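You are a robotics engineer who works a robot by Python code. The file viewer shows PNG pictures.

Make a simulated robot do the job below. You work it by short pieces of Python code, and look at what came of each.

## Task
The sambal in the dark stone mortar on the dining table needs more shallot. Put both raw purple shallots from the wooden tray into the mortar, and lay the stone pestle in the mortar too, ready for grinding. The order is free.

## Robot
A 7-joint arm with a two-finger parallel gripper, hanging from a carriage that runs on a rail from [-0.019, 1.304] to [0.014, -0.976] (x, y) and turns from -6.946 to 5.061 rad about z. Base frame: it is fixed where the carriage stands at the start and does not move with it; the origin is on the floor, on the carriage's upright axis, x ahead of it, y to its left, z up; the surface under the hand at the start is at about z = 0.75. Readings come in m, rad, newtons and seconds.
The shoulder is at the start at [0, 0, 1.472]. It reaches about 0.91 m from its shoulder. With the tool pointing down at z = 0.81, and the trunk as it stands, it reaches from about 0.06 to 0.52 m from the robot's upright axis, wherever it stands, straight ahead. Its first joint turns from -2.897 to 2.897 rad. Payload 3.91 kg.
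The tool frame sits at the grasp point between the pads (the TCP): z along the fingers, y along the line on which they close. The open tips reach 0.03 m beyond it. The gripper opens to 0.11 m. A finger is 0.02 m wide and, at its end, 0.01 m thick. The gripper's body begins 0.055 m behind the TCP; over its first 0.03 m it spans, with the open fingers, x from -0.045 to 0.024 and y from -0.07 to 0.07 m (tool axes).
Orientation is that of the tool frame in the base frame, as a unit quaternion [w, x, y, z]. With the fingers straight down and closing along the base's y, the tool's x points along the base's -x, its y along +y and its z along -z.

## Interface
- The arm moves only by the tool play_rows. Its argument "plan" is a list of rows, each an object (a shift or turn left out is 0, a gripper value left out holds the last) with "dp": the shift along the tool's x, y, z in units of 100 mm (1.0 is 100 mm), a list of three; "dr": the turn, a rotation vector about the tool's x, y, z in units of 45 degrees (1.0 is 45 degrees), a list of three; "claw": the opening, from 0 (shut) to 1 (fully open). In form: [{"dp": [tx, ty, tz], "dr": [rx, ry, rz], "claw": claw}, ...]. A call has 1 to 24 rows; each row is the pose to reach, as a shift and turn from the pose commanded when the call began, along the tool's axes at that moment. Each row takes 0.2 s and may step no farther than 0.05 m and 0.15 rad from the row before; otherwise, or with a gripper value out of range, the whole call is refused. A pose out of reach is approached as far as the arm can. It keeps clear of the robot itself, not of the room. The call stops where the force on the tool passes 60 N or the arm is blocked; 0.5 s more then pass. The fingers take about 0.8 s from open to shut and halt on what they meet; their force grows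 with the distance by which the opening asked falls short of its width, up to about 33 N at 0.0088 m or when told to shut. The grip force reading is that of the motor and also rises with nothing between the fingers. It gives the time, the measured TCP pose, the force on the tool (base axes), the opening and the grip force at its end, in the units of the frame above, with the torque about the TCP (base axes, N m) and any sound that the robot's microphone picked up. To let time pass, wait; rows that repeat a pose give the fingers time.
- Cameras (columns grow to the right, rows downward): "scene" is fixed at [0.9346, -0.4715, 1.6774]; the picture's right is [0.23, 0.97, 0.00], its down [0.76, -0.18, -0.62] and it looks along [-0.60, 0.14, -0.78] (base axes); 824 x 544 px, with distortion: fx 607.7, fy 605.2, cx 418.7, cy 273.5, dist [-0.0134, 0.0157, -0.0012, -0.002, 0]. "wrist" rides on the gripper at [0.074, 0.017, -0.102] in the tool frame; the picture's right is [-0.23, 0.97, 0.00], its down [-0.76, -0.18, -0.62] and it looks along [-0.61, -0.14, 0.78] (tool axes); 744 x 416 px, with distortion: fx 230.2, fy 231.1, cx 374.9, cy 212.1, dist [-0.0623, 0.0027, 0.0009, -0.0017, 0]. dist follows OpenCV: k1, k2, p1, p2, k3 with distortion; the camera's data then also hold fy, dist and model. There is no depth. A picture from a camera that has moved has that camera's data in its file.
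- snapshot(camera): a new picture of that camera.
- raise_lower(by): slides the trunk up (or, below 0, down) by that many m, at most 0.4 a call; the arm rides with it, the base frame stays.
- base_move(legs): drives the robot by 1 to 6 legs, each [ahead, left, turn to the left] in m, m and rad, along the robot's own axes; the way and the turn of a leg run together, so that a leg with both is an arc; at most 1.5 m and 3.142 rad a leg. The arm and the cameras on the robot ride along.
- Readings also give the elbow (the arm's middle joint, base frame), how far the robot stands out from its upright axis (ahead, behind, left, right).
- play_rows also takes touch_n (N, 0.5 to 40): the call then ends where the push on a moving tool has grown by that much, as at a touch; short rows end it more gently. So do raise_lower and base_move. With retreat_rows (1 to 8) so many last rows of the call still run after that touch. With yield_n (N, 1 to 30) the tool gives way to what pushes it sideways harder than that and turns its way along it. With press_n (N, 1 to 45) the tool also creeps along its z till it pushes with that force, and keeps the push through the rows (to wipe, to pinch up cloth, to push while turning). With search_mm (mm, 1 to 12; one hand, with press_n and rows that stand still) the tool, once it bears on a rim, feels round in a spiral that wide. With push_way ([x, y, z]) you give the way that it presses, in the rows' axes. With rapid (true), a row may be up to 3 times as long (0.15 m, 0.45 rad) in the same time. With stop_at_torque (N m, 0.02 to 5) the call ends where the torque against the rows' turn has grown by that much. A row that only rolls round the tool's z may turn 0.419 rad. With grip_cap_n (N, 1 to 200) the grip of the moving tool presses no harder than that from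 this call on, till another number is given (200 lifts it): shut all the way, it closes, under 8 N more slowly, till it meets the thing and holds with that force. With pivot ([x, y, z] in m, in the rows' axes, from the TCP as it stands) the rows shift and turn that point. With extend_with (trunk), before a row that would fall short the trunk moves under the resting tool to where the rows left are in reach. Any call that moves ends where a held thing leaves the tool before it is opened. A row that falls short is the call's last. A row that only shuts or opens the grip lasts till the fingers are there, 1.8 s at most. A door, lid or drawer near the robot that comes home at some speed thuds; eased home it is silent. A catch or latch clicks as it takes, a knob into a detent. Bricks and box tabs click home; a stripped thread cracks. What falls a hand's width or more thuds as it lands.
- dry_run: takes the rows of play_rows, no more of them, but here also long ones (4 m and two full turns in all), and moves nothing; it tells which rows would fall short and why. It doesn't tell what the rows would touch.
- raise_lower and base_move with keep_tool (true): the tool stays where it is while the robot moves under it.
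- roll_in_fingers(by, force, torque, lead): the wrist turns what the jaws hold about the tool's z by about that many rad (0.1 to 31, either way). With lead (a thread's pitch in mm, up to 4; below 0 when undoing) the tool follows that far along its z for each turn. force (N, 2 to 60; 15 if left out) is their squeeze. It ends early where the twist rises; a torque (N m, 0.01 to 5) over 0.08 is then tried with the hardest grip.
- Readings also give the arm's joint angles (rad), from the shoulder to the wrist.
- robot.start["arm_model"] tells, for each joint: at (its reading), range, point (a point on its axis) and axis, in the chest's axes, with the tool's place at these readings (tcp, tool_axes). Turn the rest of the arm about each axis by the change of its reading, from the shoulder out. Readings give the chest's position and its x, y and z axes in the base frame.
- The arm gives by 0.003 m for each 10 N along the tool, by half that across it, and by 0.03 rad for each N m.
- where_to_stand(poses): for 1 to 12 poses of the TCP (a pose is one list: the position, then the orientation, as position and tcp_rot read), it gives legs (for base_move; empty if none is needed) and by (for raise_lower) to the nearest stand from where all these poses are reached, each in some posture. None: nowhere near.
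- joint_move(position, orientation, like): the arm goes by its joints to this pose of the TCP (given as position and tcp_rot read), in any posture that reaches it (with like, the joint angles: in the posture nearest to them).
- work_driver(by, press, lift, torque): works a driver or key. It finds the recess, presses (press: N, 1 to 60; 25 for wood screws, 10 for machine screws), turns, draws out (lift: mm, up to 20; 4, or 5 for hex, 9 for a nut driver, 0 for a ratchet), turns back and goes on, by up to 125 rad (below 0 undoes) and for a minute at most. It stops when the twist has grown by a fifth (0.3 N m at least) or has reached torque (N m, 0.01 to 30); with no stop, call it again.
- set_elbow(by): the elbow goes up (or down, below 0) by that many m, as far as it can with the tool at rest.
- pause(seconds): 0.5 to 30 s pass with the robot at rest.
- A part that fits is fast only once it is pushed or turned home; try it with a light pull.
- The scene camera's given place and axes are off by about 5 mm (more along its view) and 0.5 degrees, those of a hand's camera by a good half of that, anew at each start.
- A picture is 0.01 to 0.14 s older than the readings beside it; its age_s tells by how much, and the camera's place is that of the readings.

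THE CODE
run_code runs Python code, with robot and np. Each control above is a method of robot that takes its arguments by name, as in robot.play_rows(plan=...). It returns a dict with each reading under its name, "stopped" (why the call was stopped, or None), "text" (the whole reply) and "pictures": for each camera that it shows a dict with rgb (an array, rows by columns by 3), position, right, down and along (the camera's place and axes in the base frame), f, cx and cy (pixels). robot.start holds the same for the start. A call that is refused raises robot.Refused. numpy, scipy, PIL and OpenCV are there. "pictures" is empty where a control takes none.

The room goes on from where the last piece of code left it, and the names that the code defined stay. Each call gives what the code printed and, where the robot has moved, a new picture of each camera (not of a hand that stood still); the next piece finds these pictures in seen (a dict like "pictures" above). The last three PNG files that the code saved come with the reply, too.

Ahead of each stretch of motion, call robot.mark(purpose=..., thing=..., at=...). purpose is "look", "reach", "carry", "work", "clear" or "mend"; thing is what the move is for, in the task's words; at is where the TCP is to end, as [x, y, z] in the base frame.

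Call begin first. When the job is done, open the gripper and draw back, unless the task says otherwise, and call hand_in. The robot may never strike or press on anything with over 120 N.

Request:
begin()

```text
The code runs in /workdir/runs/start0.
clock: 0.0
position: [0.3972, -0.3703, 1.0863]
tcp_rot: [0.0, 0.0, 1.0, 0.0]
ft_force: [0.5, 1.2, -0.5]
wrist_torque: [0.0, 0.0, 0.02]
gripper_width: 0.1099
finger_force: 0.1
joint angles: [0.705, 0.536, 0.063, 1.457, -0.035, -1.993, -0.773]
elbow: [0.162, -0.1403, 1.1863]
trunk travel left (down, up): [-0.394, 0.186]
robot x, y, heading: [-0.003, 0.0006, -0.001]
stands out: [0.453, 0.1, 0.1, 0.44]
chest position: [-0.0002, -0.0009, 1.4719]
chest axes: [[1.0, 0.0, 0.0], [0.0, 1.0, 0.0], [0.0, 0.0, 1.0]]
at 0 s; pictures: scene, wrist
```

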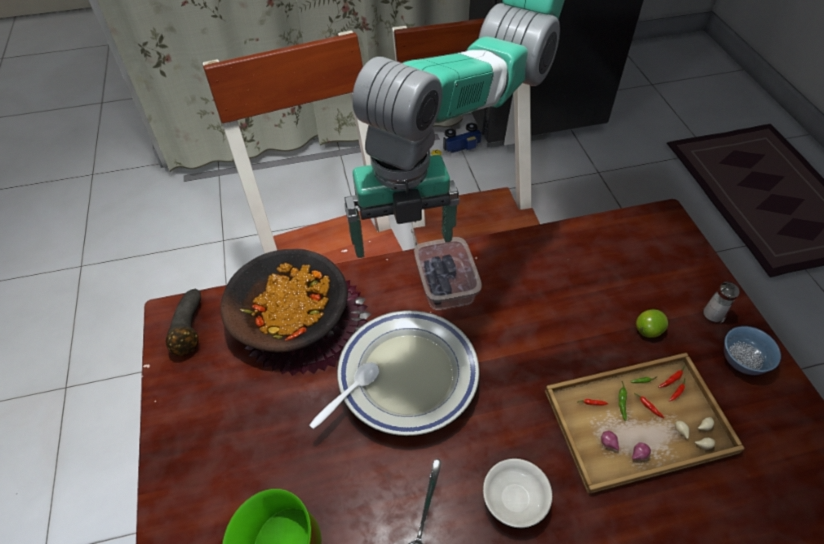

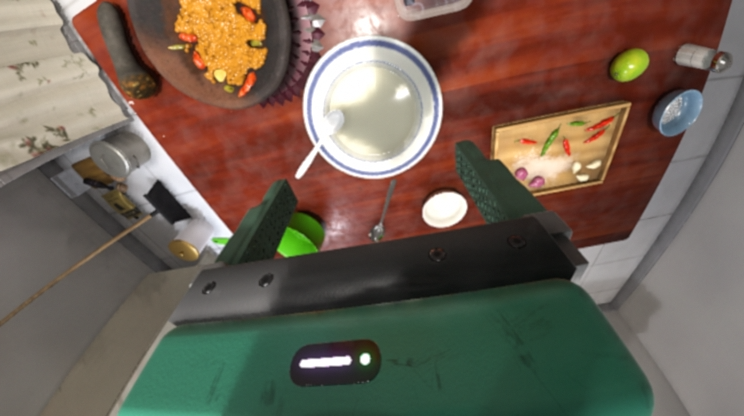

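```python
import cv2
from PIL import Image
print(robot.start.keys())
print(robot.start['arm_model'])
for k,p in robot.start['pictures'].items():
    print(k,{a:b for a,b in p.items() if a!='rgb'})
P0=robot.start['pictures']
def crop(p,box,s,name):
    im=Image.fromarray(p['rgb']).crop(box); im=im.resize((im.width*s,im.height*s),Image.BICUBIC); im.save(name)
crop(P0['scene'],(140,230,380,390),5,'a.png')
crop(P0['scene'],(570,390,690,490),8,'b.png')
crop(P0['wrist'],(60,0,340,140),4,'c.png')
```

```text
dict_keys(['stopped', 'text', 'clock', 'position', 'tcp_rot', 'ft_force', 'wrist_torque', 'gripper_width', 'finger_force', 'joint angles', 'elbow', 'trunk travel left (down, up)', 'robot x, y, heading', 'stands out', 'chest position', 'chest axes', 'pictures', 'arm_model'])
{'at': [0.70476, 0.53617, 0.06353, 1.4577, -0.0356, -1.99264, -0.7737], 'range': [[-2.86234, 2.86234], [-1.15192, 2.16421], [-2.56563, 2.56563], [0.03491, 2.56563], [-2.86234, 2.86234], [-2.00713, 2.00713], [-3.00197, 3.00197]], 'point': [[0.0, 0.0, 0.1028], [0.0, 0.0, 0.0], [0.0415, -0.0353, -0.0917], [0.1614, -0.1404, -0.2865], [0.2452, -0.2204, -0.2756], [0.398, -0.3697, -0.1797], [0.398, -0.3697, -0.2497]], 'axis': [[0.0, 0.0, -1.0], [-0.6479, -0.7618, 0.0], [0.3892, -0.331, -0.8597], [-0.6881, -0.7249, -0.0324], [0.6525, -0.6376, 0.4095], [-0.6989, -0.7152, 0.0], [0.0, 0.0, -1.0]], 'slides': [False, False, False, False, False, False, False], 'tcp': [0.398, -0.3697, -0.3847], 'tool_axes': [[-1.0, 0.0002, 0.0], [0.0002, 1.0, 0.0], [0.0, 0.0, -1.0]]}
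scene {'position': array([ 0.9346, -0.4715,  1.6774]), 'right': array([0.2333, 0.9724, 0.    ]), 'down': array([ 0.7619, -0.1828, -0.6214]), 'along': array([-0.6043,  0.145 , -0.7835]), 'f': 607.7, 'cx': 418.7, 'cy': 273.5, 'fy': 605.2, 'dist': array([-0.0134,  0.0157, -0.0012, -0.002 ,  0.    ]), 'model': 'radial', 'age_s': 0.017}
wrist {'position': array([ 0.3243, -0.3526,  1.1892]), 'right': array([ 2.279e-01,  9.737e-01, -8.000e-04]), 'down': array([ 0.7618, -0.1778,  0.6229]), 'along': array([ 0.6064, -0.1425, -0.7823]), 'f': 230.2, 'cx': 374.9, 'cy': 212.1, 'fy': 231.1, 'dist': array([-0.0623,  0.0027,  0.0009, -0.0017,  0.    ]), 'model': 'radial', 'age_s': 0.036}
at 0 s; pictures: a.png, b.png, c.png
```

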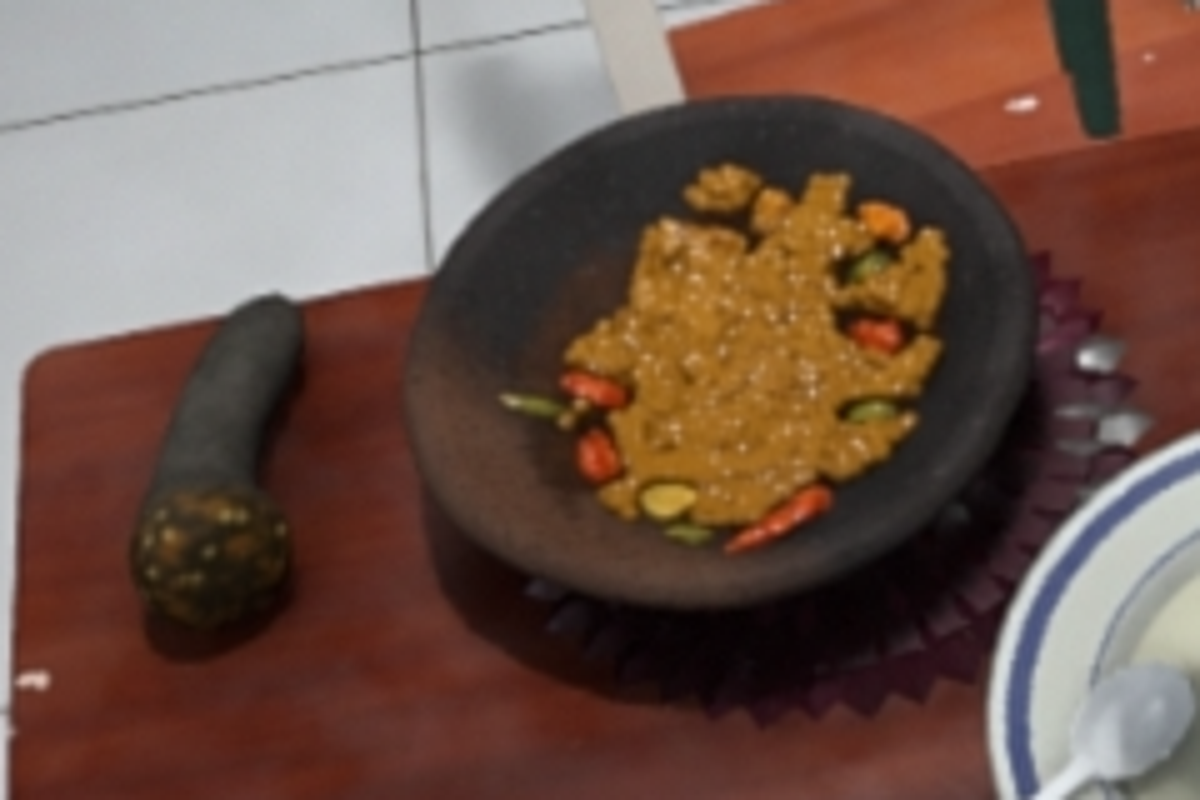

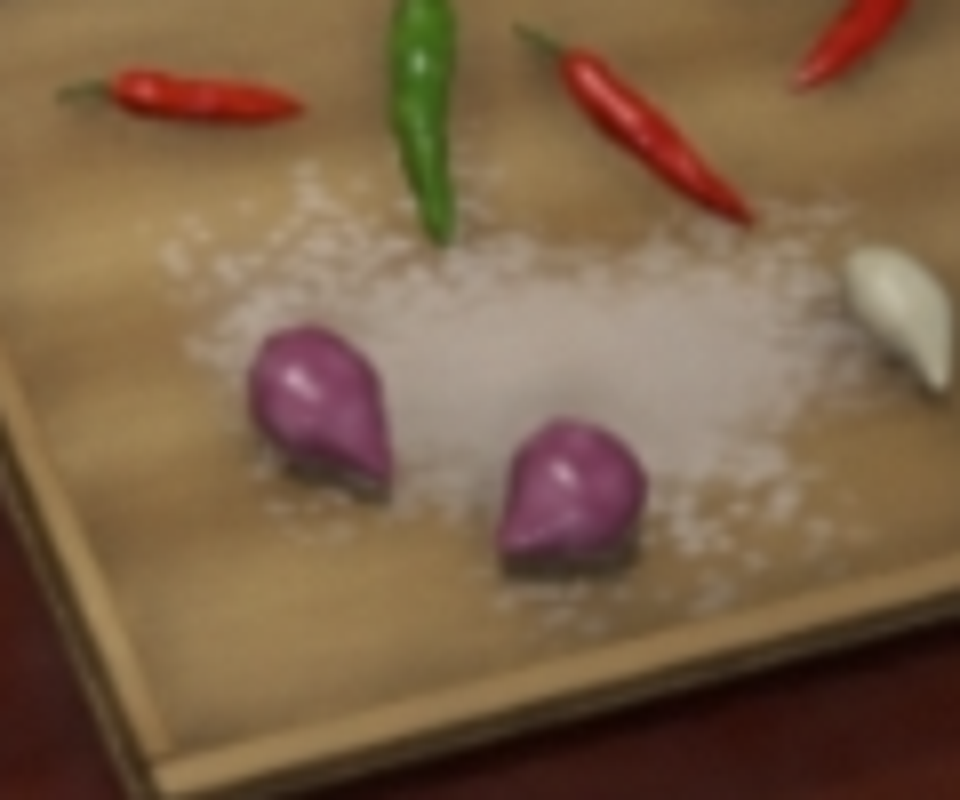

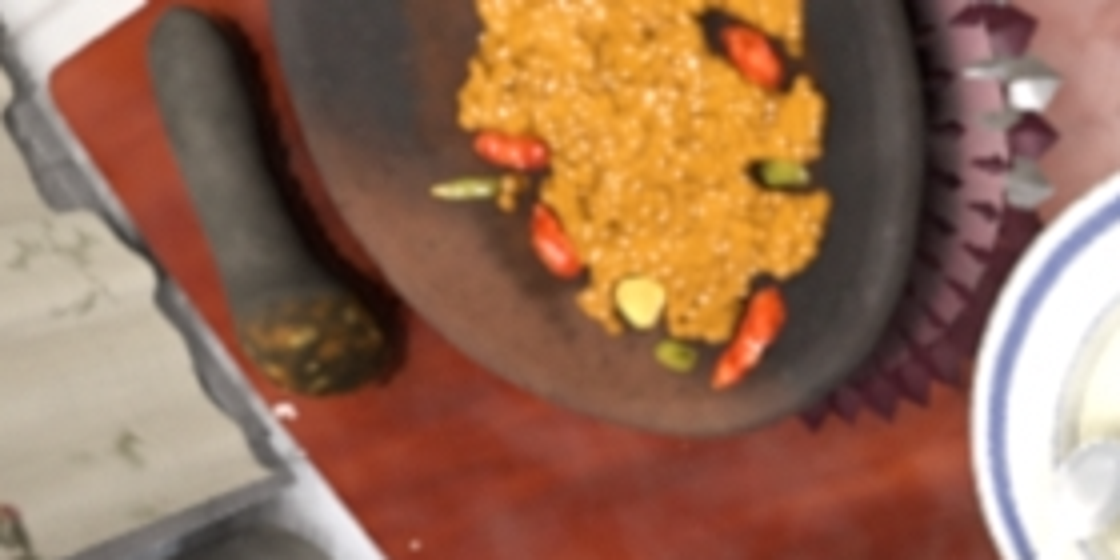

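```python
from scipy.spatial.transform import Rotation as Rot, Slerp
np.set_printoptions(precision=4,suppress=True)
def K(p): return np.array([[p['f'],0,p['cx']],[0,p['fy'],p['cy']],[0,0,1]])
def Rc(p): return np.array([p['right'],p['down'],p['along']]).T
def ray(p,uv):
    x=cv2.undistortPointsIter(np.array([[uv]],float),K(p),np.array(p['dist'],float),None,None,(cv2.TERM_CRITERIA_COUNT|cv2.TERM_CRITERIA_EPS,100,1e-9))[0,0]
    d=Rc(p)@np.array([x[0],x[1],1]); return np.array(p['position']),d/np.linalg.norm(d)
def onz(p,uv,z):
    o,d=ray(p,uv); return o+d*(z-o[2])/d[2]
def proj(p,X):
    X=np.atleast_2d(X); Xc=(X-np.array(p['position']))@Rc(p)
    return cv2.projectPoints(Xc,np.zeros(3),np.zeros(3),K(p),np.array(p['dist'],float))[0][:,0]
def tri(obs):
    A=np.zeros((3,3));b=np.zeros(3);rs=[ray(p,uv) for p,uv in obs]
    for o,d in rs:
        M=np.eye(3)-np.outer(d,d);A+=M;b+=M@o
    X=np.linalg.solve(A,b)
    return X,[round(float(np.linalg.norm(np.cross(X-o,d))),4) for o,d in rs]
S=P0['scene'];W=P0['wrist']
def A(x,y): return (140+x/5-.5,230+y/5-.5)
def B(x,y): return (570+x/8-.5,390+y/8-.5)
def C(x,y): return (60+x/4-.5,y/4-.5)
for n,a,c in [('garlic slice',(668,498),(640,300)),('green',(688,533),(676,354)),('red tip',(728,549),(716,386)),('red1',(598,455),(555,242)),('red2',(594,389),(510,150)),('green2',(872,410),(785,174)),('red3',(876,333),(750,55)),('greentip',(503,400),(435,191)),('speck',(35,681),(285,410)),('head',(212,555),(312,335)),('tail',(268,325),(185,42)),('corner',(30,360),(52,80))]:
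    print(n,*tri([(S,A(*a)),(W,C(*c))]))
crop(W,(480,90,650,210),6,'c.png')
crop(S,(530,340,760,500),5,'b.png')
```

```text
garlic slice [ 0.3158 -0.5848  0.8028] [0.0057, 0.0057]
green [ 0.3359 -0.5788  0.8085] [0.0055, 0.0055]
red tip [ 0.3499 -0.5659  0.8151] [0.0057, 0.0057]
red1 [ 0.2896 -0.6071  0.7996] [0.0057, 0.0057]
red2 [ 0.2593 -0.6064  0.7979] [0.0057, 0.0057]
green2 [ 0.2941 -0.5123  0.8   ] [0.0055, 0.0055]
red3 [ 0.26   -0.5068  0.7998] [0.006, 0.006]
greentip [ 0.263  -0.6363  0.8063] [0.0056, 0.0056]
speck [ 0.3047 -0.8113  0.7524] [0.0061, 0.0061]
head [ 0.286  -0.7433  0.7813] [0.0066, 0.0066]
tail [ 0.1832 -0.7243  0.775 ] [0.006, 0.006]
corner [ 0.1607 -0.8172  0.7512] [0.0049, 0.0049]
at 0 s; pictures: c.png, b.png
```

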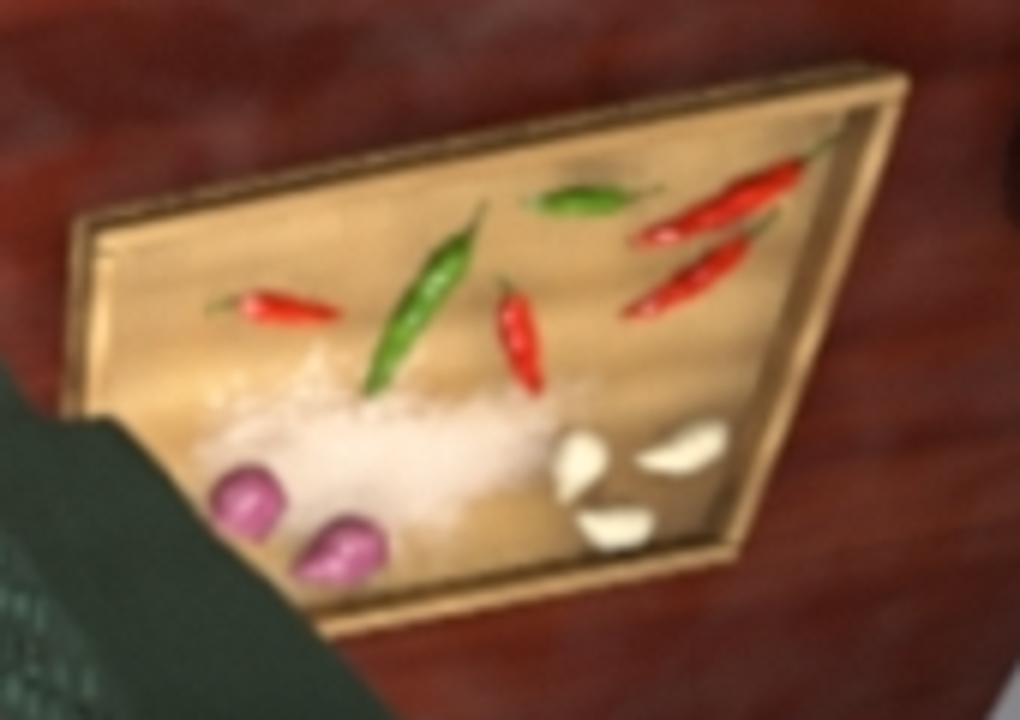

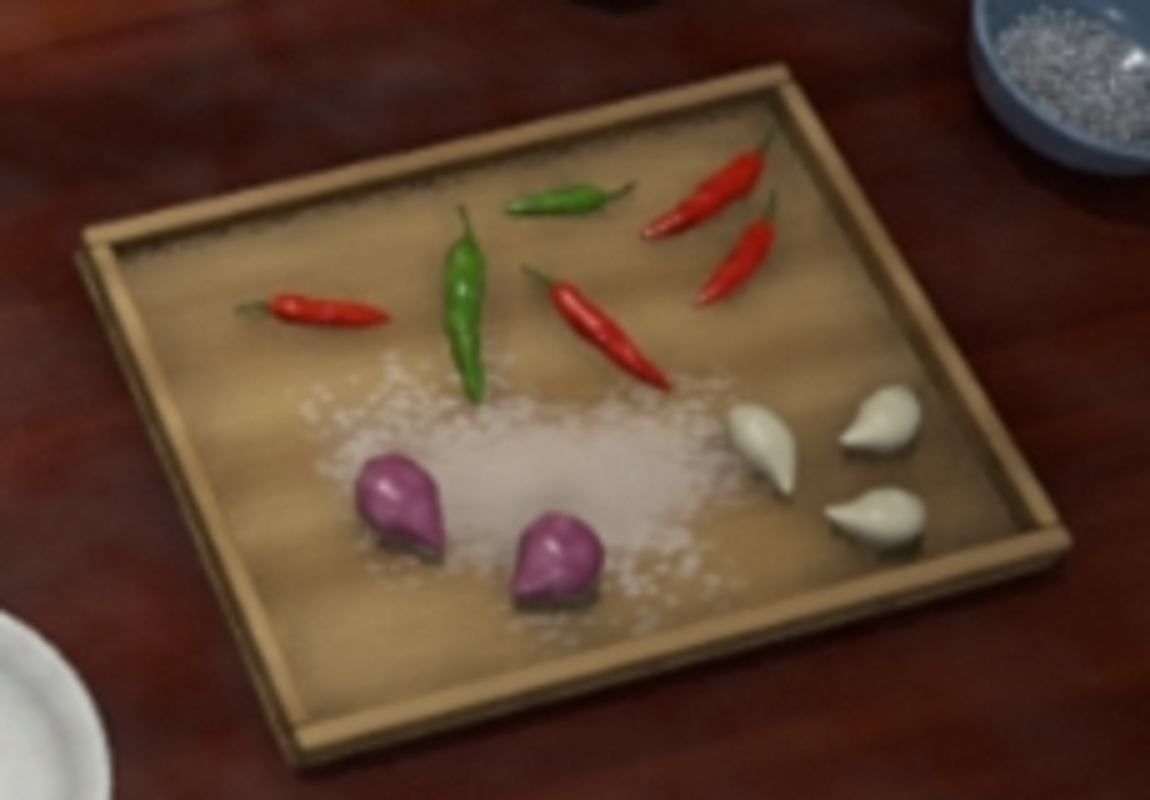

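```python
def B2(x,y): return (530+x/5-.5,340+y/5-.5)
def C2(x,y): return (480+x/6-.5,90+y/6-.5)
tray0={'sh1':((396,494),(249,502)),'sh2':((560,553),(352,549)),'sh2tip':((513,596),(295,575)),'redtip':((390,318),(343,316)),'greentip':((476,405),(369,397)),'red2tip':((671,389),(538,395)),'red3tip':((643,237),(633,241)),'red4tip':((697,305),(622,318)),'c1':((84,234),(84,228)),'c2':((784,64),(908,76)),'c3':((1072,540),(737,558)),'g1':((890,418),(695,447)),'g2':((890,517),(622,528))}
for n,(a,c) in tray0.items():
    print(n,*tri([(S,B2(*a)),(W,C2(*c))]))
for n,uv in [('sh1',(312,390)),('sh1tip',(388,478)),('sh2',(577,487)),('sh2tip',(502,552))]:
    print(n,onz(S,B(*uv),0.772))
def Rq(q): return Rot.from_quat([q[1],q[2],q[3],q[0]])
def overlay(p,pts,box,s,name):
    im=np.array(Image.fromarray(p['rgb']).crop(box).resize(((box[2]-box[0])*s,(box[3]-box[1])*s),Image.BICUBIC))
    for u in proj(p,np.array(pts)):
        cv2.circle(im,(int((u[0]+.5-box[0])*s),int((u[1]+.5-box[1])*s)),3,(255,255,0),-1)
    Image.fromarray(im).save(name)
def tips(r):
    R=Rq(r['tcp_rot']);w=r['gripper_width']/2
    return [np.array(r['position'])+R.apply([x,s*(w+t),0.03]) for x in(-.01,.01) for s in(-1,1) for t in(0,.01)]
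overlay(S,tips(robot.start),(330,170,480,270),7,'a.png')
overlay(W,tips(robot.start),(200,110,560,280),3,'b.png')
```

```text
sh1 [ 0.6257 -0.092   0.7593] [0.0057, 0.0057]
sh2 [ 0.6558 -0.049   0.7583] [0.0052, 0.0052]
sh2tip [ 0.6644 -0.0685  0.7565] [0.0049, 0.0049]
redtip [ 0.5643 -0.0632  0.7485] [0.0056, 0.0056]
greentip [ 0.5991 -0.0473  0.7466] [0.0051, 0.0051]
red2tip [0.6102 0.0164 0.748 ] [0.0057, 0.0057]
red3tip [0.5565 0.035  0.7475] [0.0047, 0.0047]
red4tip [0.5848 0.0394 0.7485] [0.0055, 0.0055]
c1 [ 0.513  -0.1556  0.7542] [0.0076, 0.0076]
c2 [0.5108 0.1096 0.7566] [0.0054, 0.0054]
c3 [0.6916 0.1086 0.7608] [0.0054, 0.0054]
g1 [0.6393 0.0772 0.7562] [0.0051, 0.0051]
g2 [0.6699 0.0587 0.757 ] [0.0055, 0.0055]
sh1 [ 0.6281 -0.0915  0.772 ]
sh1tip [ 0.6483 -0.0847  0.772 ]
sh2 [ 0.6587 -0.0498  0.772 ]
sh2tip [ 0.6672 -0.0697  0.772 ]
at 0 s; pictures: a.png, b.png
```

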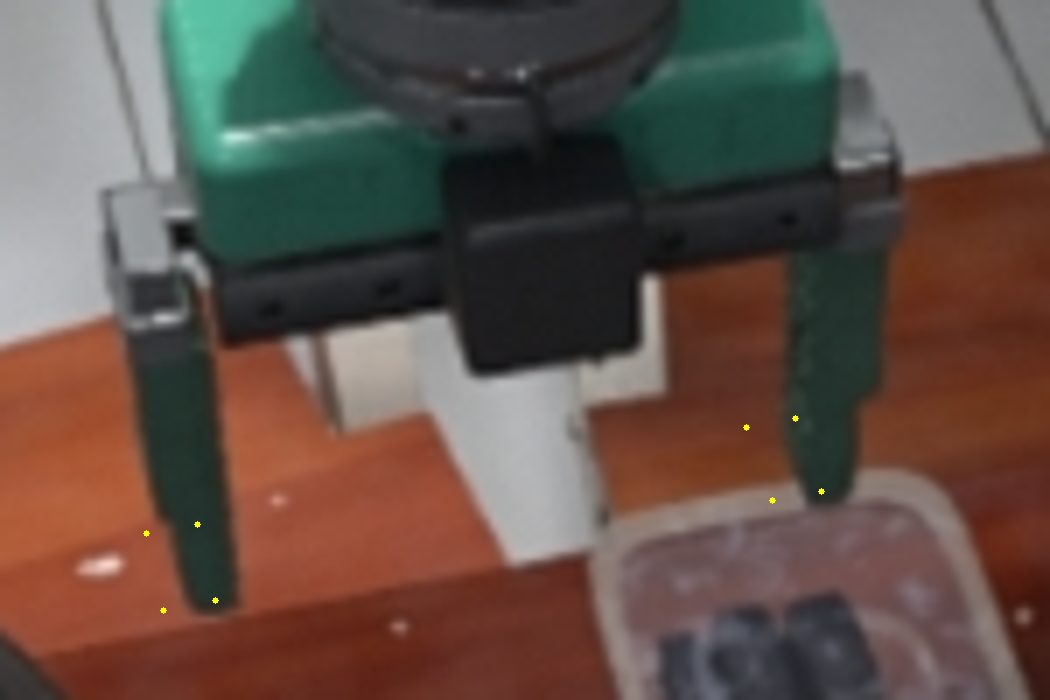

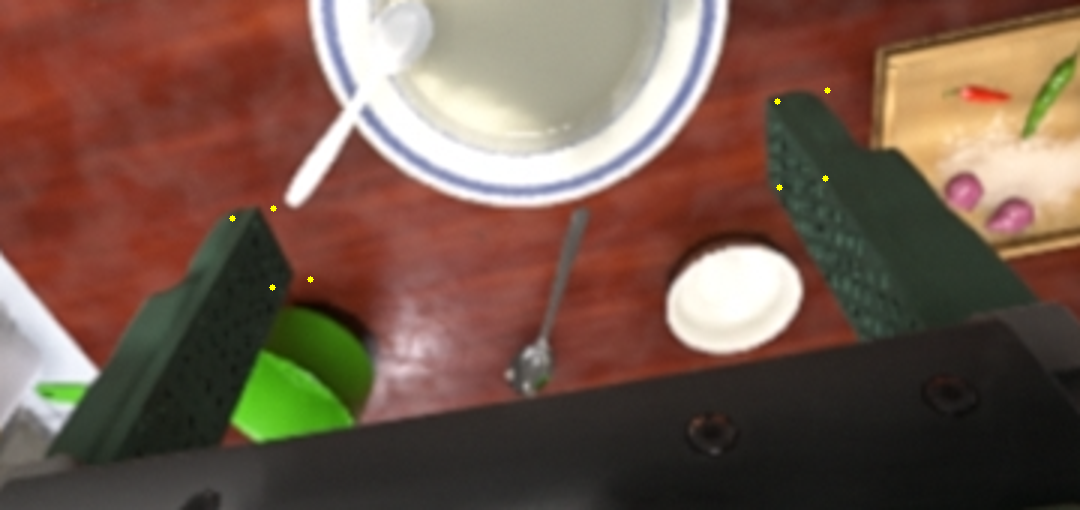

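```python
from scipy.optimize import least_squares
def corr(p,c):
    q=dict(p);R=Rc(p)
    q['position']=np.array(p['position'])+R@c[:3]
    R2=R@Rot.from_rotvec(c[3:]).as_matrix()
    q['right'],q['down'],q['along']=R2.T
    return q
tracks={}
for n,a,c in [('garlic slice',(668,498),(640,300)),('green',(688,533),(676,354)),('red tip',(728,549),(716,386)),('red1',(598,455),(555,242)),('red2',(594,389),(510,150)),('green2',(872,410),(785,174)),('red3',(876,333),(750,55)),('mgreentip',(503,400),(435,191)),('speck',(35,681),(285,410))]:
    tracks[n]=[('s',S,A(*a)),('w',W,C(*c))]
for n,(a,c) in tray0.items():
    if n!='c1': tracks[n]=[('s',S,B2(*a)),('w',W,C2(*c))]
tracks['lime']=[('s',S,(651.5,323)),('w',W,(629,64.5))]
r0=robot.start;R0=Rq(r0['tcp_rot']);p0=np.array(r0['position'])
def T0(v): return p0+R0.apply(v)
fa=lambda x,y:(330+x/7-.5,170+y/7-.5)
fb=lambda x,y:(200+x/3-.5,110+y/3-.5)
known=[('s',S,fa(213,611),T0([-.01,-.06,.03])),('s',S,fa(826,502),T0([-.01,.06,.03])),
('w',W,fb(257,208),T0([.01,-.055,.03])),('w',W,fb(294,274),T0([-.01,-.055,.03])),('w',W,fb(767,99),T0([.01,.055,.03])),('w',W,fb(768,182),T0([-.01,.055,.03]))]
def bundle(zk={}):
    names=list(tracks)
    X0=np.array([tri([(p,uv) for _,p,uv in tracks[n]])[0] for n in names])
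    def f(v):
        c={'s':v[:6],'w':v[6:12]};X=v[12:].reshape(-1,3)
        r=[v[:6]/[.005,.005,.008,.009,.009,.009],v[6:12]/[.003,.003,.004,.005,.005,.005]]
        for n,x in zip(names,X):
            for k,p,uv in tracks[n]: r.append((proj(corr(p,c[k]),x)[0]-uv)/.6)
            if n in zk: r.append([(x[2]-zk[n][0])/zk[n][1]])
        for k,p,uv,x in known: r.append((proj(corr(p,c[k]),x)[0]-uv)/1.2)
        return np.concatenate(r)
    s=least_squares(f,np.r_[np.zeros(12),X0.ravel()],loss='soft_l1',x_scale=.01)
    print('cost',s.cost,'cs',s.x[:6],'cw',s.x[6:12])
    return s.x[:6],s.x[6:12],dict(zip(names,s.x[12:].reshape(-1,3)))
cs,cw,X=bundle()
for n in X: print(n,X[n])
Sc=corr(S,cs);Wc=corr(W,cw)
# mortar rim
rs=[A(*u) for u in [(405,390),(430,280),(500,190),(620,120),(770,95),(900,122),(990,190),(1037,300),(1020,400),(950,505),(830,580),(690,608),(560,585),(450,510)]]
rw=[C(*u) for u in [(270,20),(300,135),(360,245),(470,350),(600,418),(720,436),(830,395),(900,290),(925,150),(912,30)]]
def f(v):
    return [np.linalg.norm(onz(Sc,u,v[2])[:2]-v[:2])-v[3] for u in rs]+[np.linalg.norm(onz(Wc,u,v[2])[:2]-v[:2])-v[3] for u in rw]
s=least_squares(f,[.27,-.57,.82,.11]);print('rim',s.x,s.fun)
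for n,a,c in [('head',(212,555),(312,335)),('tail',(268,325),(185,42))]: print(n,*tri([(Sc,A(*a)),(Wc,C(*c))]))
def Ry(a): return Rot.from_euler('z',a,degrees=True)*R0
def qq(R): 
    q=R.as_quat();return [float(q[3]),float(q[0]),float(q[1]),float(q[2])]
poses=[[.626,-.092,.78]+qq(Ry(18)),[.656,-.049,.78]+qq(Ry(-60)),[.27,-.57,.85]+qq(Ry(0)),[.24,-.735,.78]+qq(Ry(-10)),[.656,-.049,.88]+qq(Ry(-60)),[.24,-.735,.92]+qq(Ry(-10))]
print(robot.where_to_stand(poses=poses)['text'])
```

```text
cost 3.6942403268418054 cs [ 0.0004 -0.001   0.0028 -0.0002 -0.0072  0.0041] cw [0.0023 0.0005 0.0012 0.0002 0.0042 0.0009]
garlic slice [ 0.3151 -0.5876  0.8005]
green [ 0.3355 -0.5812  0.8067]
red tip [ 0.3496 -0.5681  0.8136]
red1 [ 0.2885 -0.6103  0.7966]
red2 [ 0.2577 -0.61    0.7942]
green2 [ 0.2934 -0.5146  0.7982]
red3 [ 0.2587 -0.5095  0.797 ]
mgreentip [ 0.2614 -0.6401  0.8026]
speck [ 0.3036 -0.816   0.7489]
sh1 [ 0.6229 -0.0968  0.7647]
sh2 [ 0.6526 -0.0545  0.7636]
sh2tip [ 0.6612 -0.0737  0.7617]
redtip [ 0.5622 -0.069   0.7549]
greentip [ 0.5965 -0.0532  0.7526]
red2tip [0.6075 0.0095 0.7544]
red3tip [0.5544 0.0272 0.7546]
red4tip [0.5823 0.0318 0.7552]
c2 [0.5094 0.0998 0.7644]
c3 [0.6877 0.1007 0.7666]
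g1 [0.636  0.0694 0.7624]
g2 [0.6664 0.0516 0.7628]
lime [0.4401 0.0681 0.7674]
rim [ 0.2563 -0.5616  0.8098  0.1119] [-0.0017 -0.0007  0.0007  0.0009  0.0002 -0.0001 -0.0011 -0.0005 -0.0003
  0.0016  0.0019  0.0011 -0.0007 -0.0014  0.0001  0.0013  0.0022 -0.001
 -0.0019  0.      0.0011 -0.0009 -0.0008  0.0001]
head [ 0.2847 -0.7477  0.7778] [0.0008, 0.0008]
tail [ 0.1799 -0.73    0.7693] [0.0004, 0.0004]
legs: None
by: None
at 0 s; pictures: scene, wrist
```

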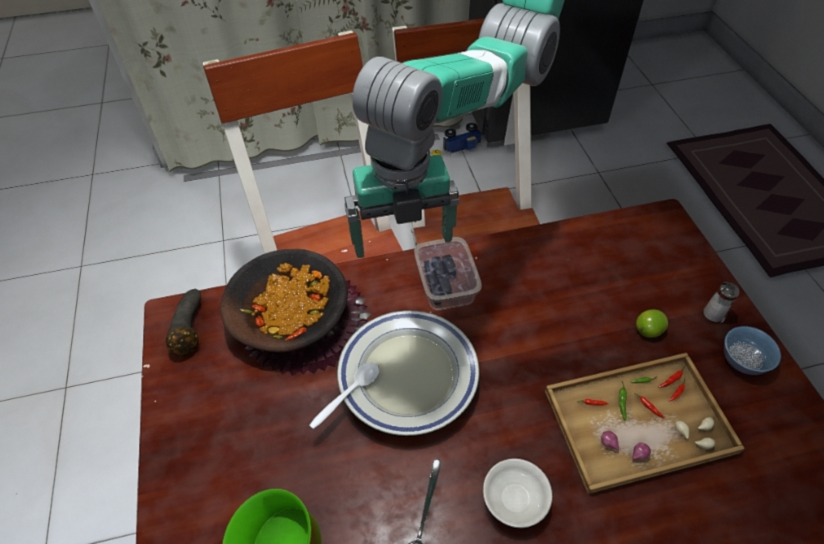

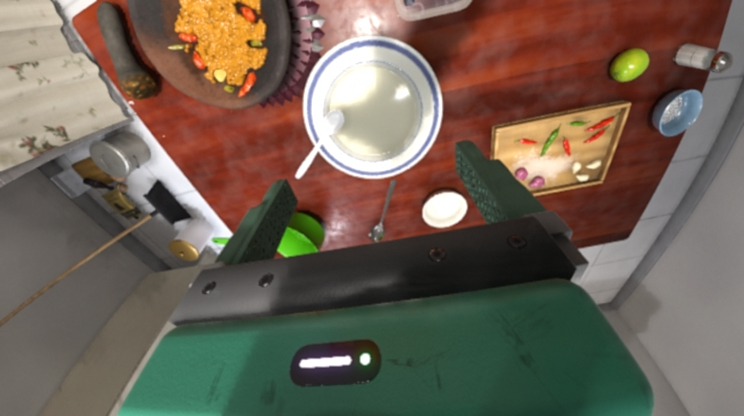

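```python
for sub in ([0],[1],[0,2],[0,1,2],[0,1,2,4],[2,3,5]):
    print(sub,robot.where_to_stand(poses=[poses[i] for i in sub])['text'].replace('\n',' '))
AM=robot.start['arm_model']
lo,hi=np.array(AM['range']).T
def fk(q):
    R=np.eye(3);t=np.zeros(3);pts=[]
    for i in range(7):
        a=np.array(AM['axis'][i]);p=np.array(AM['point'][i]);pts.append(R@p+t)
        Ri=Rot.from_rotvec(a/np.linalg.norm(a)*(q[i]-AM['at'][i])).as_matrix()
        t=R@(p-Ri@p)+t;R=R@Ri
    return R@np.array(AM['tcp'])+t,R@np.array(AM['tool_axes']).T,pts
def ik(p,R,chest,q0,head=0):
    H=Rot.from_euler('z',-head)
    pp=H.apply(np.array(p)-chest);RR=(H*R).as_matrix()
    def f(q):
        a,b,_=fk(q);return np.r_[(a-pp)*10,Rot.from_matrix(b@RR.T).as_rotvec()*2,(q-q0)*.01]
    s=least_squares(f,np.clip(q0,lo+1e-3,hi-1e-3),bounds=(lo,hi));return s.x,np.linalg.norm(s.fun[:3])/10,np.linalg.norm(s.fun[3:6])/2
q0=np.array(AM['at'])
for q4 in (.035,.2,.3,.4,.5,.6,.8):
    q=q0.copy();q[3]=q4;print(q4,np.linalg.norm(fk(q)[2][5]))
for y in (0,-.15,-.25):
  for z in (1.1,1.2):
    print(y,z)
    for P in poses[:4]: print('  ',*ik(P[:3],Rq(P[3:]),np.array([0,y,z]),q0))
# chair backs
for uv in [(205,64),(355,33),(395,28),(270,250),(525,205)]:
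    print(uv,[onz(Sc,uv,z) for z in (.45,.85,.95)])
```

```text
[0] legs: [] by: -0.3
[1] legs: None by: None
[0, 2] legs: [[0.0013, -0.0914, 0.0]] by: -0.3
[0, 1, 2] legs: None by: None
[0, 1, 2, 4] legs: None by: None
[2, 3, 5] legs: [[0.0045, -0.3109, 0.0]] by: -0.2
0.035 0.7010971163381726
0.2 0.7038948273575705
0.3 0.7032605311049139
0.4 0.7008688962978311
0.5 0.6967259053722697
0.6 0.6908419217572198
0.8 0.673914170333261
0 1.1
   [ 0.1583  0.874  -0.0245  1.0516  0.02   -1.9253 -0.4497] 4.4997904112144464e-06 2.1958350473022198e-05
   [-0.0123  0.9835  0.2104  0.8576 -0.1807 -1.8265  0.8955] 9.31405114287919e-06 5.8218700507293736e-05
   [ 0.8487  1.0132  0.5525  1.124  -0.5138 -2.0071 -1.3981] 1.6601077498963467e-05 7.400651633860595e-05
   [ 1.2398  1.306   0.1454  0.2143 -0.1375 -1.3265 -1.0965] 0.03980515582951294 0.19148709091719018
0 1.2
   [ 0.1563  0.8235 -0.024   0.8535  0.0177 -1.6766 -0.4523] 8.350698558003678e-06 3.336314602725555e-05
   [ 0.0242  0.972   0.1706  0.582  -0.1407 -1.5472  0.9296] 2.140002088878922e-05 0.00010360895474784734
   [ 1.092   0.8429  0.0739  1.0227 -0.0576 -1.8636 -1.1578] 4.911393780362762e-06 2.3187874959002115e-05
   [ 1.2442  1.1702  0.1004  0.2142 -0.0914 -1.1456 -1.0922] 0.053873362653230436 0.23772964903318716
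-0.15 1.1
   [-0.074   0.8596 -0.0355  1.079   0.0288 -1.938  -0.2065] 4.453136998329576e-06 2.377626723000311e-05
   [-0.2305  1.0107  0.2003  0.8031 -0.174  -1.8011  1.1301] 1.0975377490045068e-05 6.77784943592917e-05
   [ 0.2127  1.0203  1.1791  1.7706 -1.0536 -2.0071 -1.7541] 1.1871175156260303e-05 7.029220831270076e-05
   [ 1.1295  0.8744  0.1034  1.0544 -0.0846 -1.9249 -1.0508] 4.452446791331368e-06 2.1724896254688094e-05
-0.15 1.2
   [-0.074   0.8051 -0.041   0.8872  0.0298 -1.6917 -0.2081] 7.756988456286553e-06 3.280028174950481e-05
   [-0.1903  1.0229  0.1531  0.4815 -0.1309 -1.4996  1.1666] 3.240940931145413e-05 0.00015495116603390975
   [ 0.2846  0.6837  1.0208  1.6937 -0.6363 -2.0071 -1.4889] 1.703072787428206e-05 8.625005185016211e-05
   [ 1.1345  0.8233  0.109   0.8569 -0.0804 -1.6768 -1.0427] 8.338698519791804e-06 3.3136889812243963e-05
-0.25 1.1
   [-0.234   0.9235 -0.0285  0.9579  0.0238 -1.881  -0.0556] 6.436096607366129e-06 3.3253944262872146e-05
   [-0.3386  1.1512  0.1613  0.5213 -0.1479 -1.6663  1.3053] 2.7508204118314754e-05 0.00014089955807181608
   [-0.1104  1.0252  1.3381  2.0734 -1.1627 -2.0071 -1.8058] 1.0985879544492657e-05 5.8823088141018676e-05
   [ 0.5252  0.7898  0.9039  1.5474 -0.6634 -2.0071 -1.3993] 1.507378679310357e-05 7.995517482038419e-05
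-0.25 1.2
   [-0.2376  0.8894 -0.0256  0.7316  0.0199 -1.6207 -0.0594] 1.2434629482043625e-05 5.404358813309067e-05
   [-0.3084  1.1581  0.101   0.2154 -0.094  -1.3348  1.3335] 0.007790320416093975 0.03756111414846844
   [-0.1676  0.7046  1.3839  1.9942 -0.7787 -2.0071 -1.5549] 1.4400037980583904e-05 5.710819103553372e-05
   [ 1.0015  0.5055  0.1606  1.4075 -0.0822 -1.9064 -0.9948] 1.096639275724733e-06 5.7665512172174685e-06
(205, 64) [array([-1.127 , -0.7716,  0.45  ]), array([-0.455 , -0.6734,  0.85  ]), array([-0.2871, -0.6488,  0.95  ])]
(355, 33) [array([-1.2007, -0.2177,  0.45  ]), array([-0.5047, -0.3002,  0.85  ]), array([-0.3307, -0.3208,  0.95  ])]
(395, 28) [array([-1.1988, -0.0641,  0.45  ]), array([-0.5034, -0.1967,  0.85  ]), array([-0.3296, -0.2299,  0.95  ])]
(270, 250) [array([-0.1876, -0.6204,  0.45  ]), array([ 0.1778, -0.5715,  0.85  ]), array([ 0.2692, -0.5592,  0.95  ])]
(525, 205) [array([-0.1849,  0.0947,  0.45  ]), array([ 0.1796, -0.0898,  0.85  ]), array([ 0.2708, -0.1359,  0.95  ])]
at 0 s; pictures: scene, wrist
```

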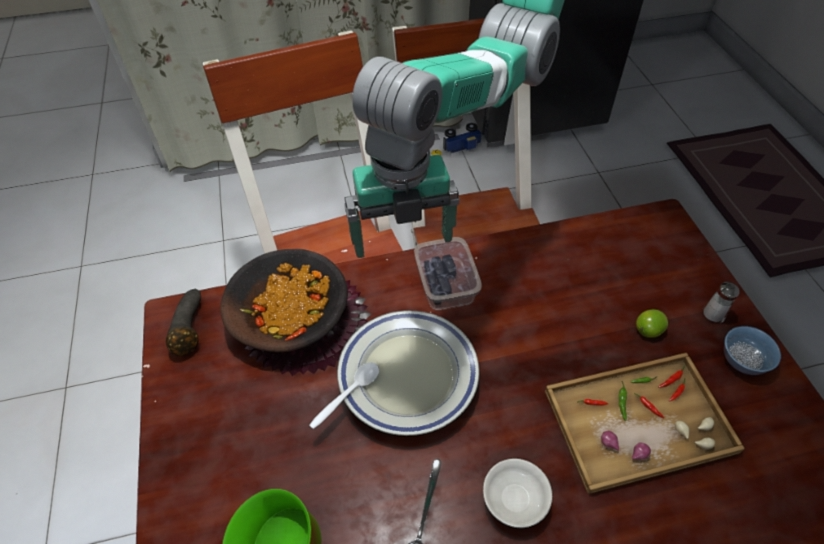

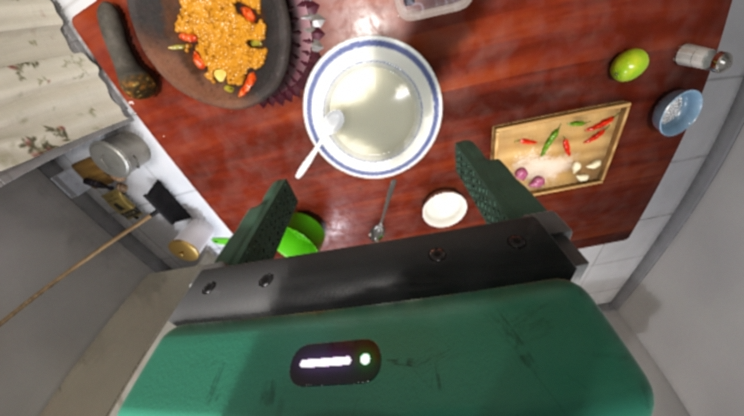

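```python
from scipy.interpolate import BSpline
cmd=[p0.copy(),R0,1.0]
def row(p,R,claw=None,base=None):
    bp,bR=(base or cmd)[:2]
    d={'dp':(bR.inv().apply(np.array(p)-bp)/.1).tolist(),'dr':((bR.inv()*R).as_rotvec()/(np.pi/4)).tolist()}
    if claw is not None:d['claw']=float(claw)
    return d
def path(ctrl,R=None,claw=None,step=.042,rstep=.13,nmin=3,rspan=(0,1),cspan=(0,1)):
    R=cmd[1] if R is None else R
    P=np.array([cmd[0]]+[np.array(c,float) for c in ctrl]);k=min(2,len(P)-1)
    t=np.r_[[0]*k,np.linspace(0,1,len(P)-k+1),[1]*k]
    Q=BSpline(t,P,k)(np.linspace(0,1,600));L=np.r_[0,np.cumsum(np.linalg.norm(np.diff(Q,axis=0),axis=1)+1e-12)]
    sl=Slerp([0,1],Rot.concatenate([cmd[1],R]))
    uu=np.linspace(0,1,401);v=np.minimum(1,np.minimum(uu+.02,1.02-uu)/.22);ss=np.r_[0,np.cumsum((v[1:]+v[:-1])/2)];ss/=ss[-1]
    ang=(cmd[1].inv()*R).magnitude()
    for n in range(nmin,25):
        s=np.interp(np.linspace(0,1,n+1),uu,ss);sr=np.clip((s-rspan[0])/(rspan[1]-rspan[0]),0,1)
        if np.diff(s).max()*L[-1]<=step and np.diff(sr).max()*ang<=rstep:break
    out=[]
    for a,b in zip(s[1:],sr[1:]):
        p=np.array([np.interp(a*L[-1],L,Q[:,i]) for i in range(3)])
        c=None if claw is None else cmd[2]+(claw-cmd[2])*np.clip((a-cspan[0])/(cspan[1]-cspan[0]),0,1)
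        out.append((p,sl(b),c))
    return out
def show(r):
    print({k:r[k] for k in ('stopped','clock','position','tcp_rot','ft_force','wrist_torque','gripper_width','finger_force','joint angles','chest position') if k in r})
    ex=[k for k in r if k not in robot.start]
    if ex: print({k:r[k] for k in ex})
def play(pp,**kw):
    global last
    r=robot.play_rows(plan=[row(*x) for x in pp],**kw);last=r
    cmd[0],cmd[1]=np.array(pp[-1][0]),pp[-1][1]
    cl=[x[2] for x in pp if x[2] is not None]
    if cl:cmd[2]=cl[-1]
    if r['stopped']:cmd[0],cmd[1]=np.array(r['position']),Rq(r['tcp_rot'])
    print(r['text']);return r
def dry(pp): print(robot.dry_run(plan=[row(*x) for x in pp])['text'])
dz=np.array([0,0,.28])
dry([(np.array(p)+dz,Ry(a),None) for p,a in [([.623,-.097,.84],18),([.623,-.097,.785],18),([.61,-.11,.9],18),([.28,-.55,.9],-30),([.28,-.55,.83],-30),([.28,-.55,.9],-30),([.653,-.055,.86],-66),([.653,-.055,.785],-66),([.64,-.07,.9],-66),([.28,-.55,.9],-66),([.28,-.55,.83],-66)]])
```

```text
every row is in reach
at 0 s; pictures: scene, wrist
```

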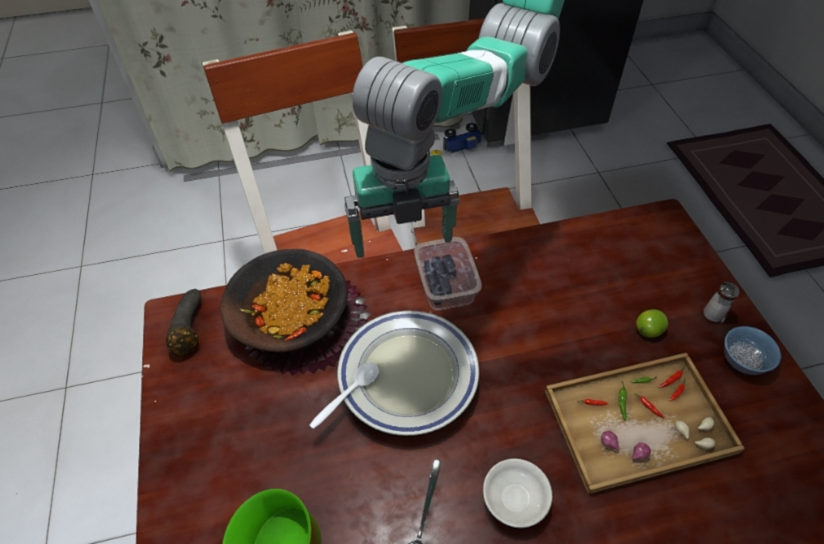

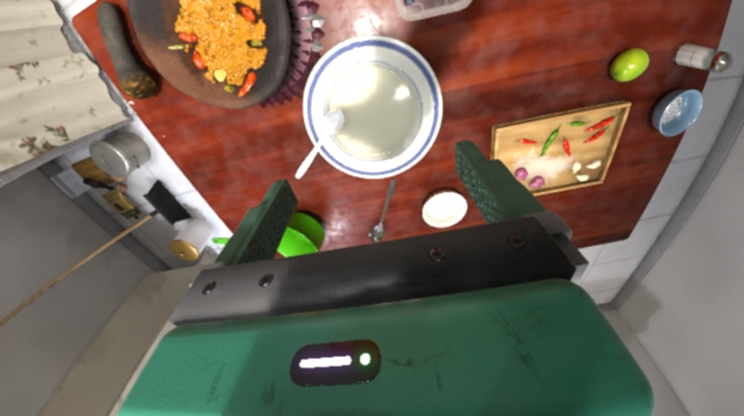

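```python
robot.mark(purpose='reach',thing='first raw purple shallot',at=[.623,-.097,.786])
r=play(path([[.623,-.097,1.10]],Ry(18),.48))
W1=r['pictures']['wrist'] if r['pictures'] else robot.snapshot(camera='wrist')['pictures']['wrist']
r=robot.raise_lower(by=-.265);print(r['text']);r2=r
cmd[0]=cmd[0]+[0,0,-.265]
```

```text
clock: 2.9
position: [0.6234, -0.0966, 1.0995]
tcp_rot: [-0.002, -0.157, 0.988, -0.001]
ft_force: [-0.3, 0.0, -0.1]
wrist_torque: [-0.04, 0.0, 0.03]
gripper_width: 0.0519
finger_force: 0.0
joint angles: [0.187, 0.831, -0.07, 0.981, 0.051, -1.812, -0.445]
elbow: [0.2828, -0.0536, 1.2591]
joints allow a turn about the tool's z of: [3.84, -2.793]
trunk travel left (down, up): [-0.394, 0.186]
robot x, y, heading: [-0.003, 0.0006, -0.001]
stands out: [0.671, 0.094, 0.094, 0.158]
chest position: [-0.0002, -0.0009, 1.4719]
chest axes: [[1.0, 0.0, 0.0], [0.0, 1.0, 0.0], [0.0, 0.0, 1.0]]
clock: 6.3
position: [0.6232, -0.0977, 0.8357]
tcp_rot: [-0.001, -0.157, 0.988, -0.001]
ft_force: [0.5, -0.2, 0.4]
wrist_torque: [0.04, -0.01, -0.02]
gripper_width: 0.0519
finger_force: 0.0
joint angles: [0.187, 0.829, -0.068, 0.988, 0.049, -1.817, -0.445]
elbow: [0.2834, -0.0516, 0.9933]
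trunk travel left (down, up): [-0.129, 0.451]
robot x, y, heading: [-0.003, 0.0006, -0.001]
stands out: [0.671, 0.094, 0.094, 0.158]
chest position: [-0.0003, -0.0002, 1.2069]
chest axes: [[1.0, 0.0, 0.0], [0.0, 1.0, 0.0], [0.0, 0.0, 1.0]]
at 6 s; pictures: scene, wrist
```

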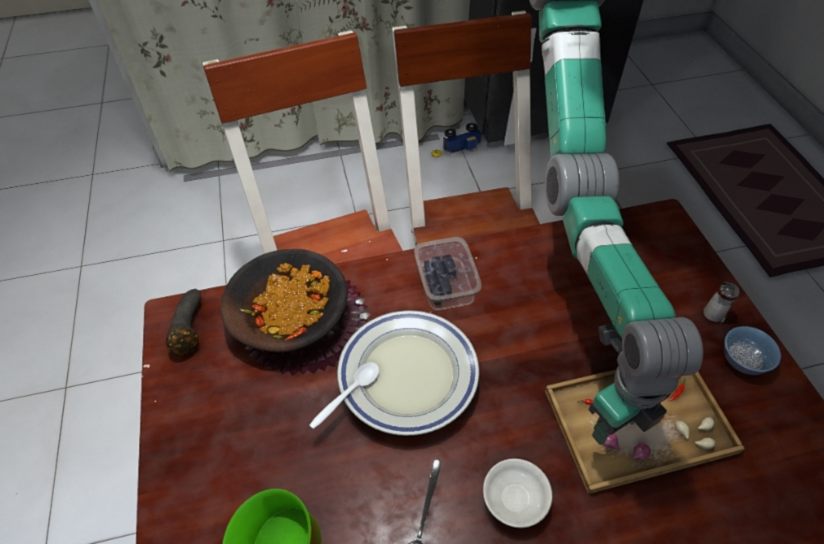

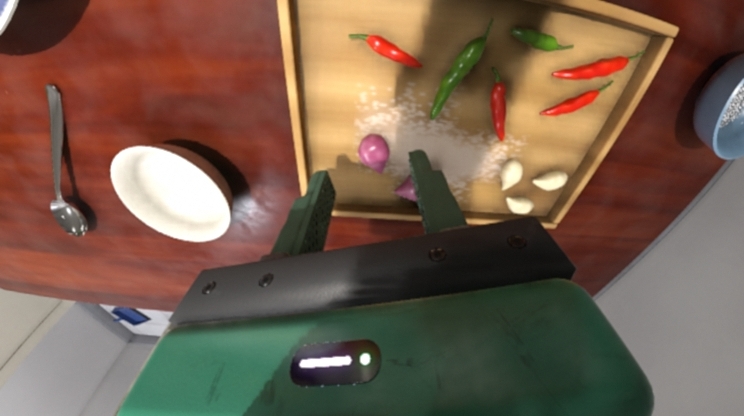

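```python
W2=seen['wrist'];print({a:b for a,b in W2.items() if a!='rgb'})
crop(W2,(290,110,470,230),6,'a.png')
crop(W2,(330,0,690,240),3,'b.png')
crop(W1,(300,0,520,130),5,'c.png')
for n in tray0:
    if n in X: print(n,proj(corr(W2,cw),X[n]),proj(corr(W1,cw),X[n]))
```

```text
{'position': array([ 0.5469, -0.1025,  0.9388]), 'right': array([-0.0861,  0.9963, -0.0015]), 'down': array([0.7791, 0.0681, 0.6232]), 'along': array([ 0.621 ,  0.0525, -0.782 ]), 'f': 230.2, 'cx': 374.9, 'cy': 212.1, 'fy': 231.1, 'dist': array([-0.0623,  0.0027,  0.0009, -0.0017,  0.    ]), 'model': 'radial', 'age_s': 0.042}
sh1 [[370.1917 149.9145]] [[372.3675  88.2328]]
sh2 [[415.1513 185.0112]] [[394.4102 108.2857]]
sh2tip [[392.3866 190.2768]] [[383.3149 111.8613]]
redtip [[417.1605  65.2997]] [[392.5161  48.6319]]
greentip [[428.2464 116.9223]] [[399.0344  72.8954]]
red2tip [[498.6598 139.2507]] [[433.5942  84.0789]]
red3tip [[548.7782  72.1998]] [[451.3011  50.4466]]
red4tip [[537.4842 112.2033]] [[449.7648  69.7159]]
c2 [[674.6813  26.1392]] [[505.4122  24.7785]]
c3 [[552.3779 227.11  ]] [[471.0451 136.1613]]
g1 [[550.1511 180.0226]] [[462.9998 105.9713]]
g2 [[517.9522 205.3912]] [[449.1617 121.7532]]
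at 6 s; pictures: a.png, b.png, c.png
```

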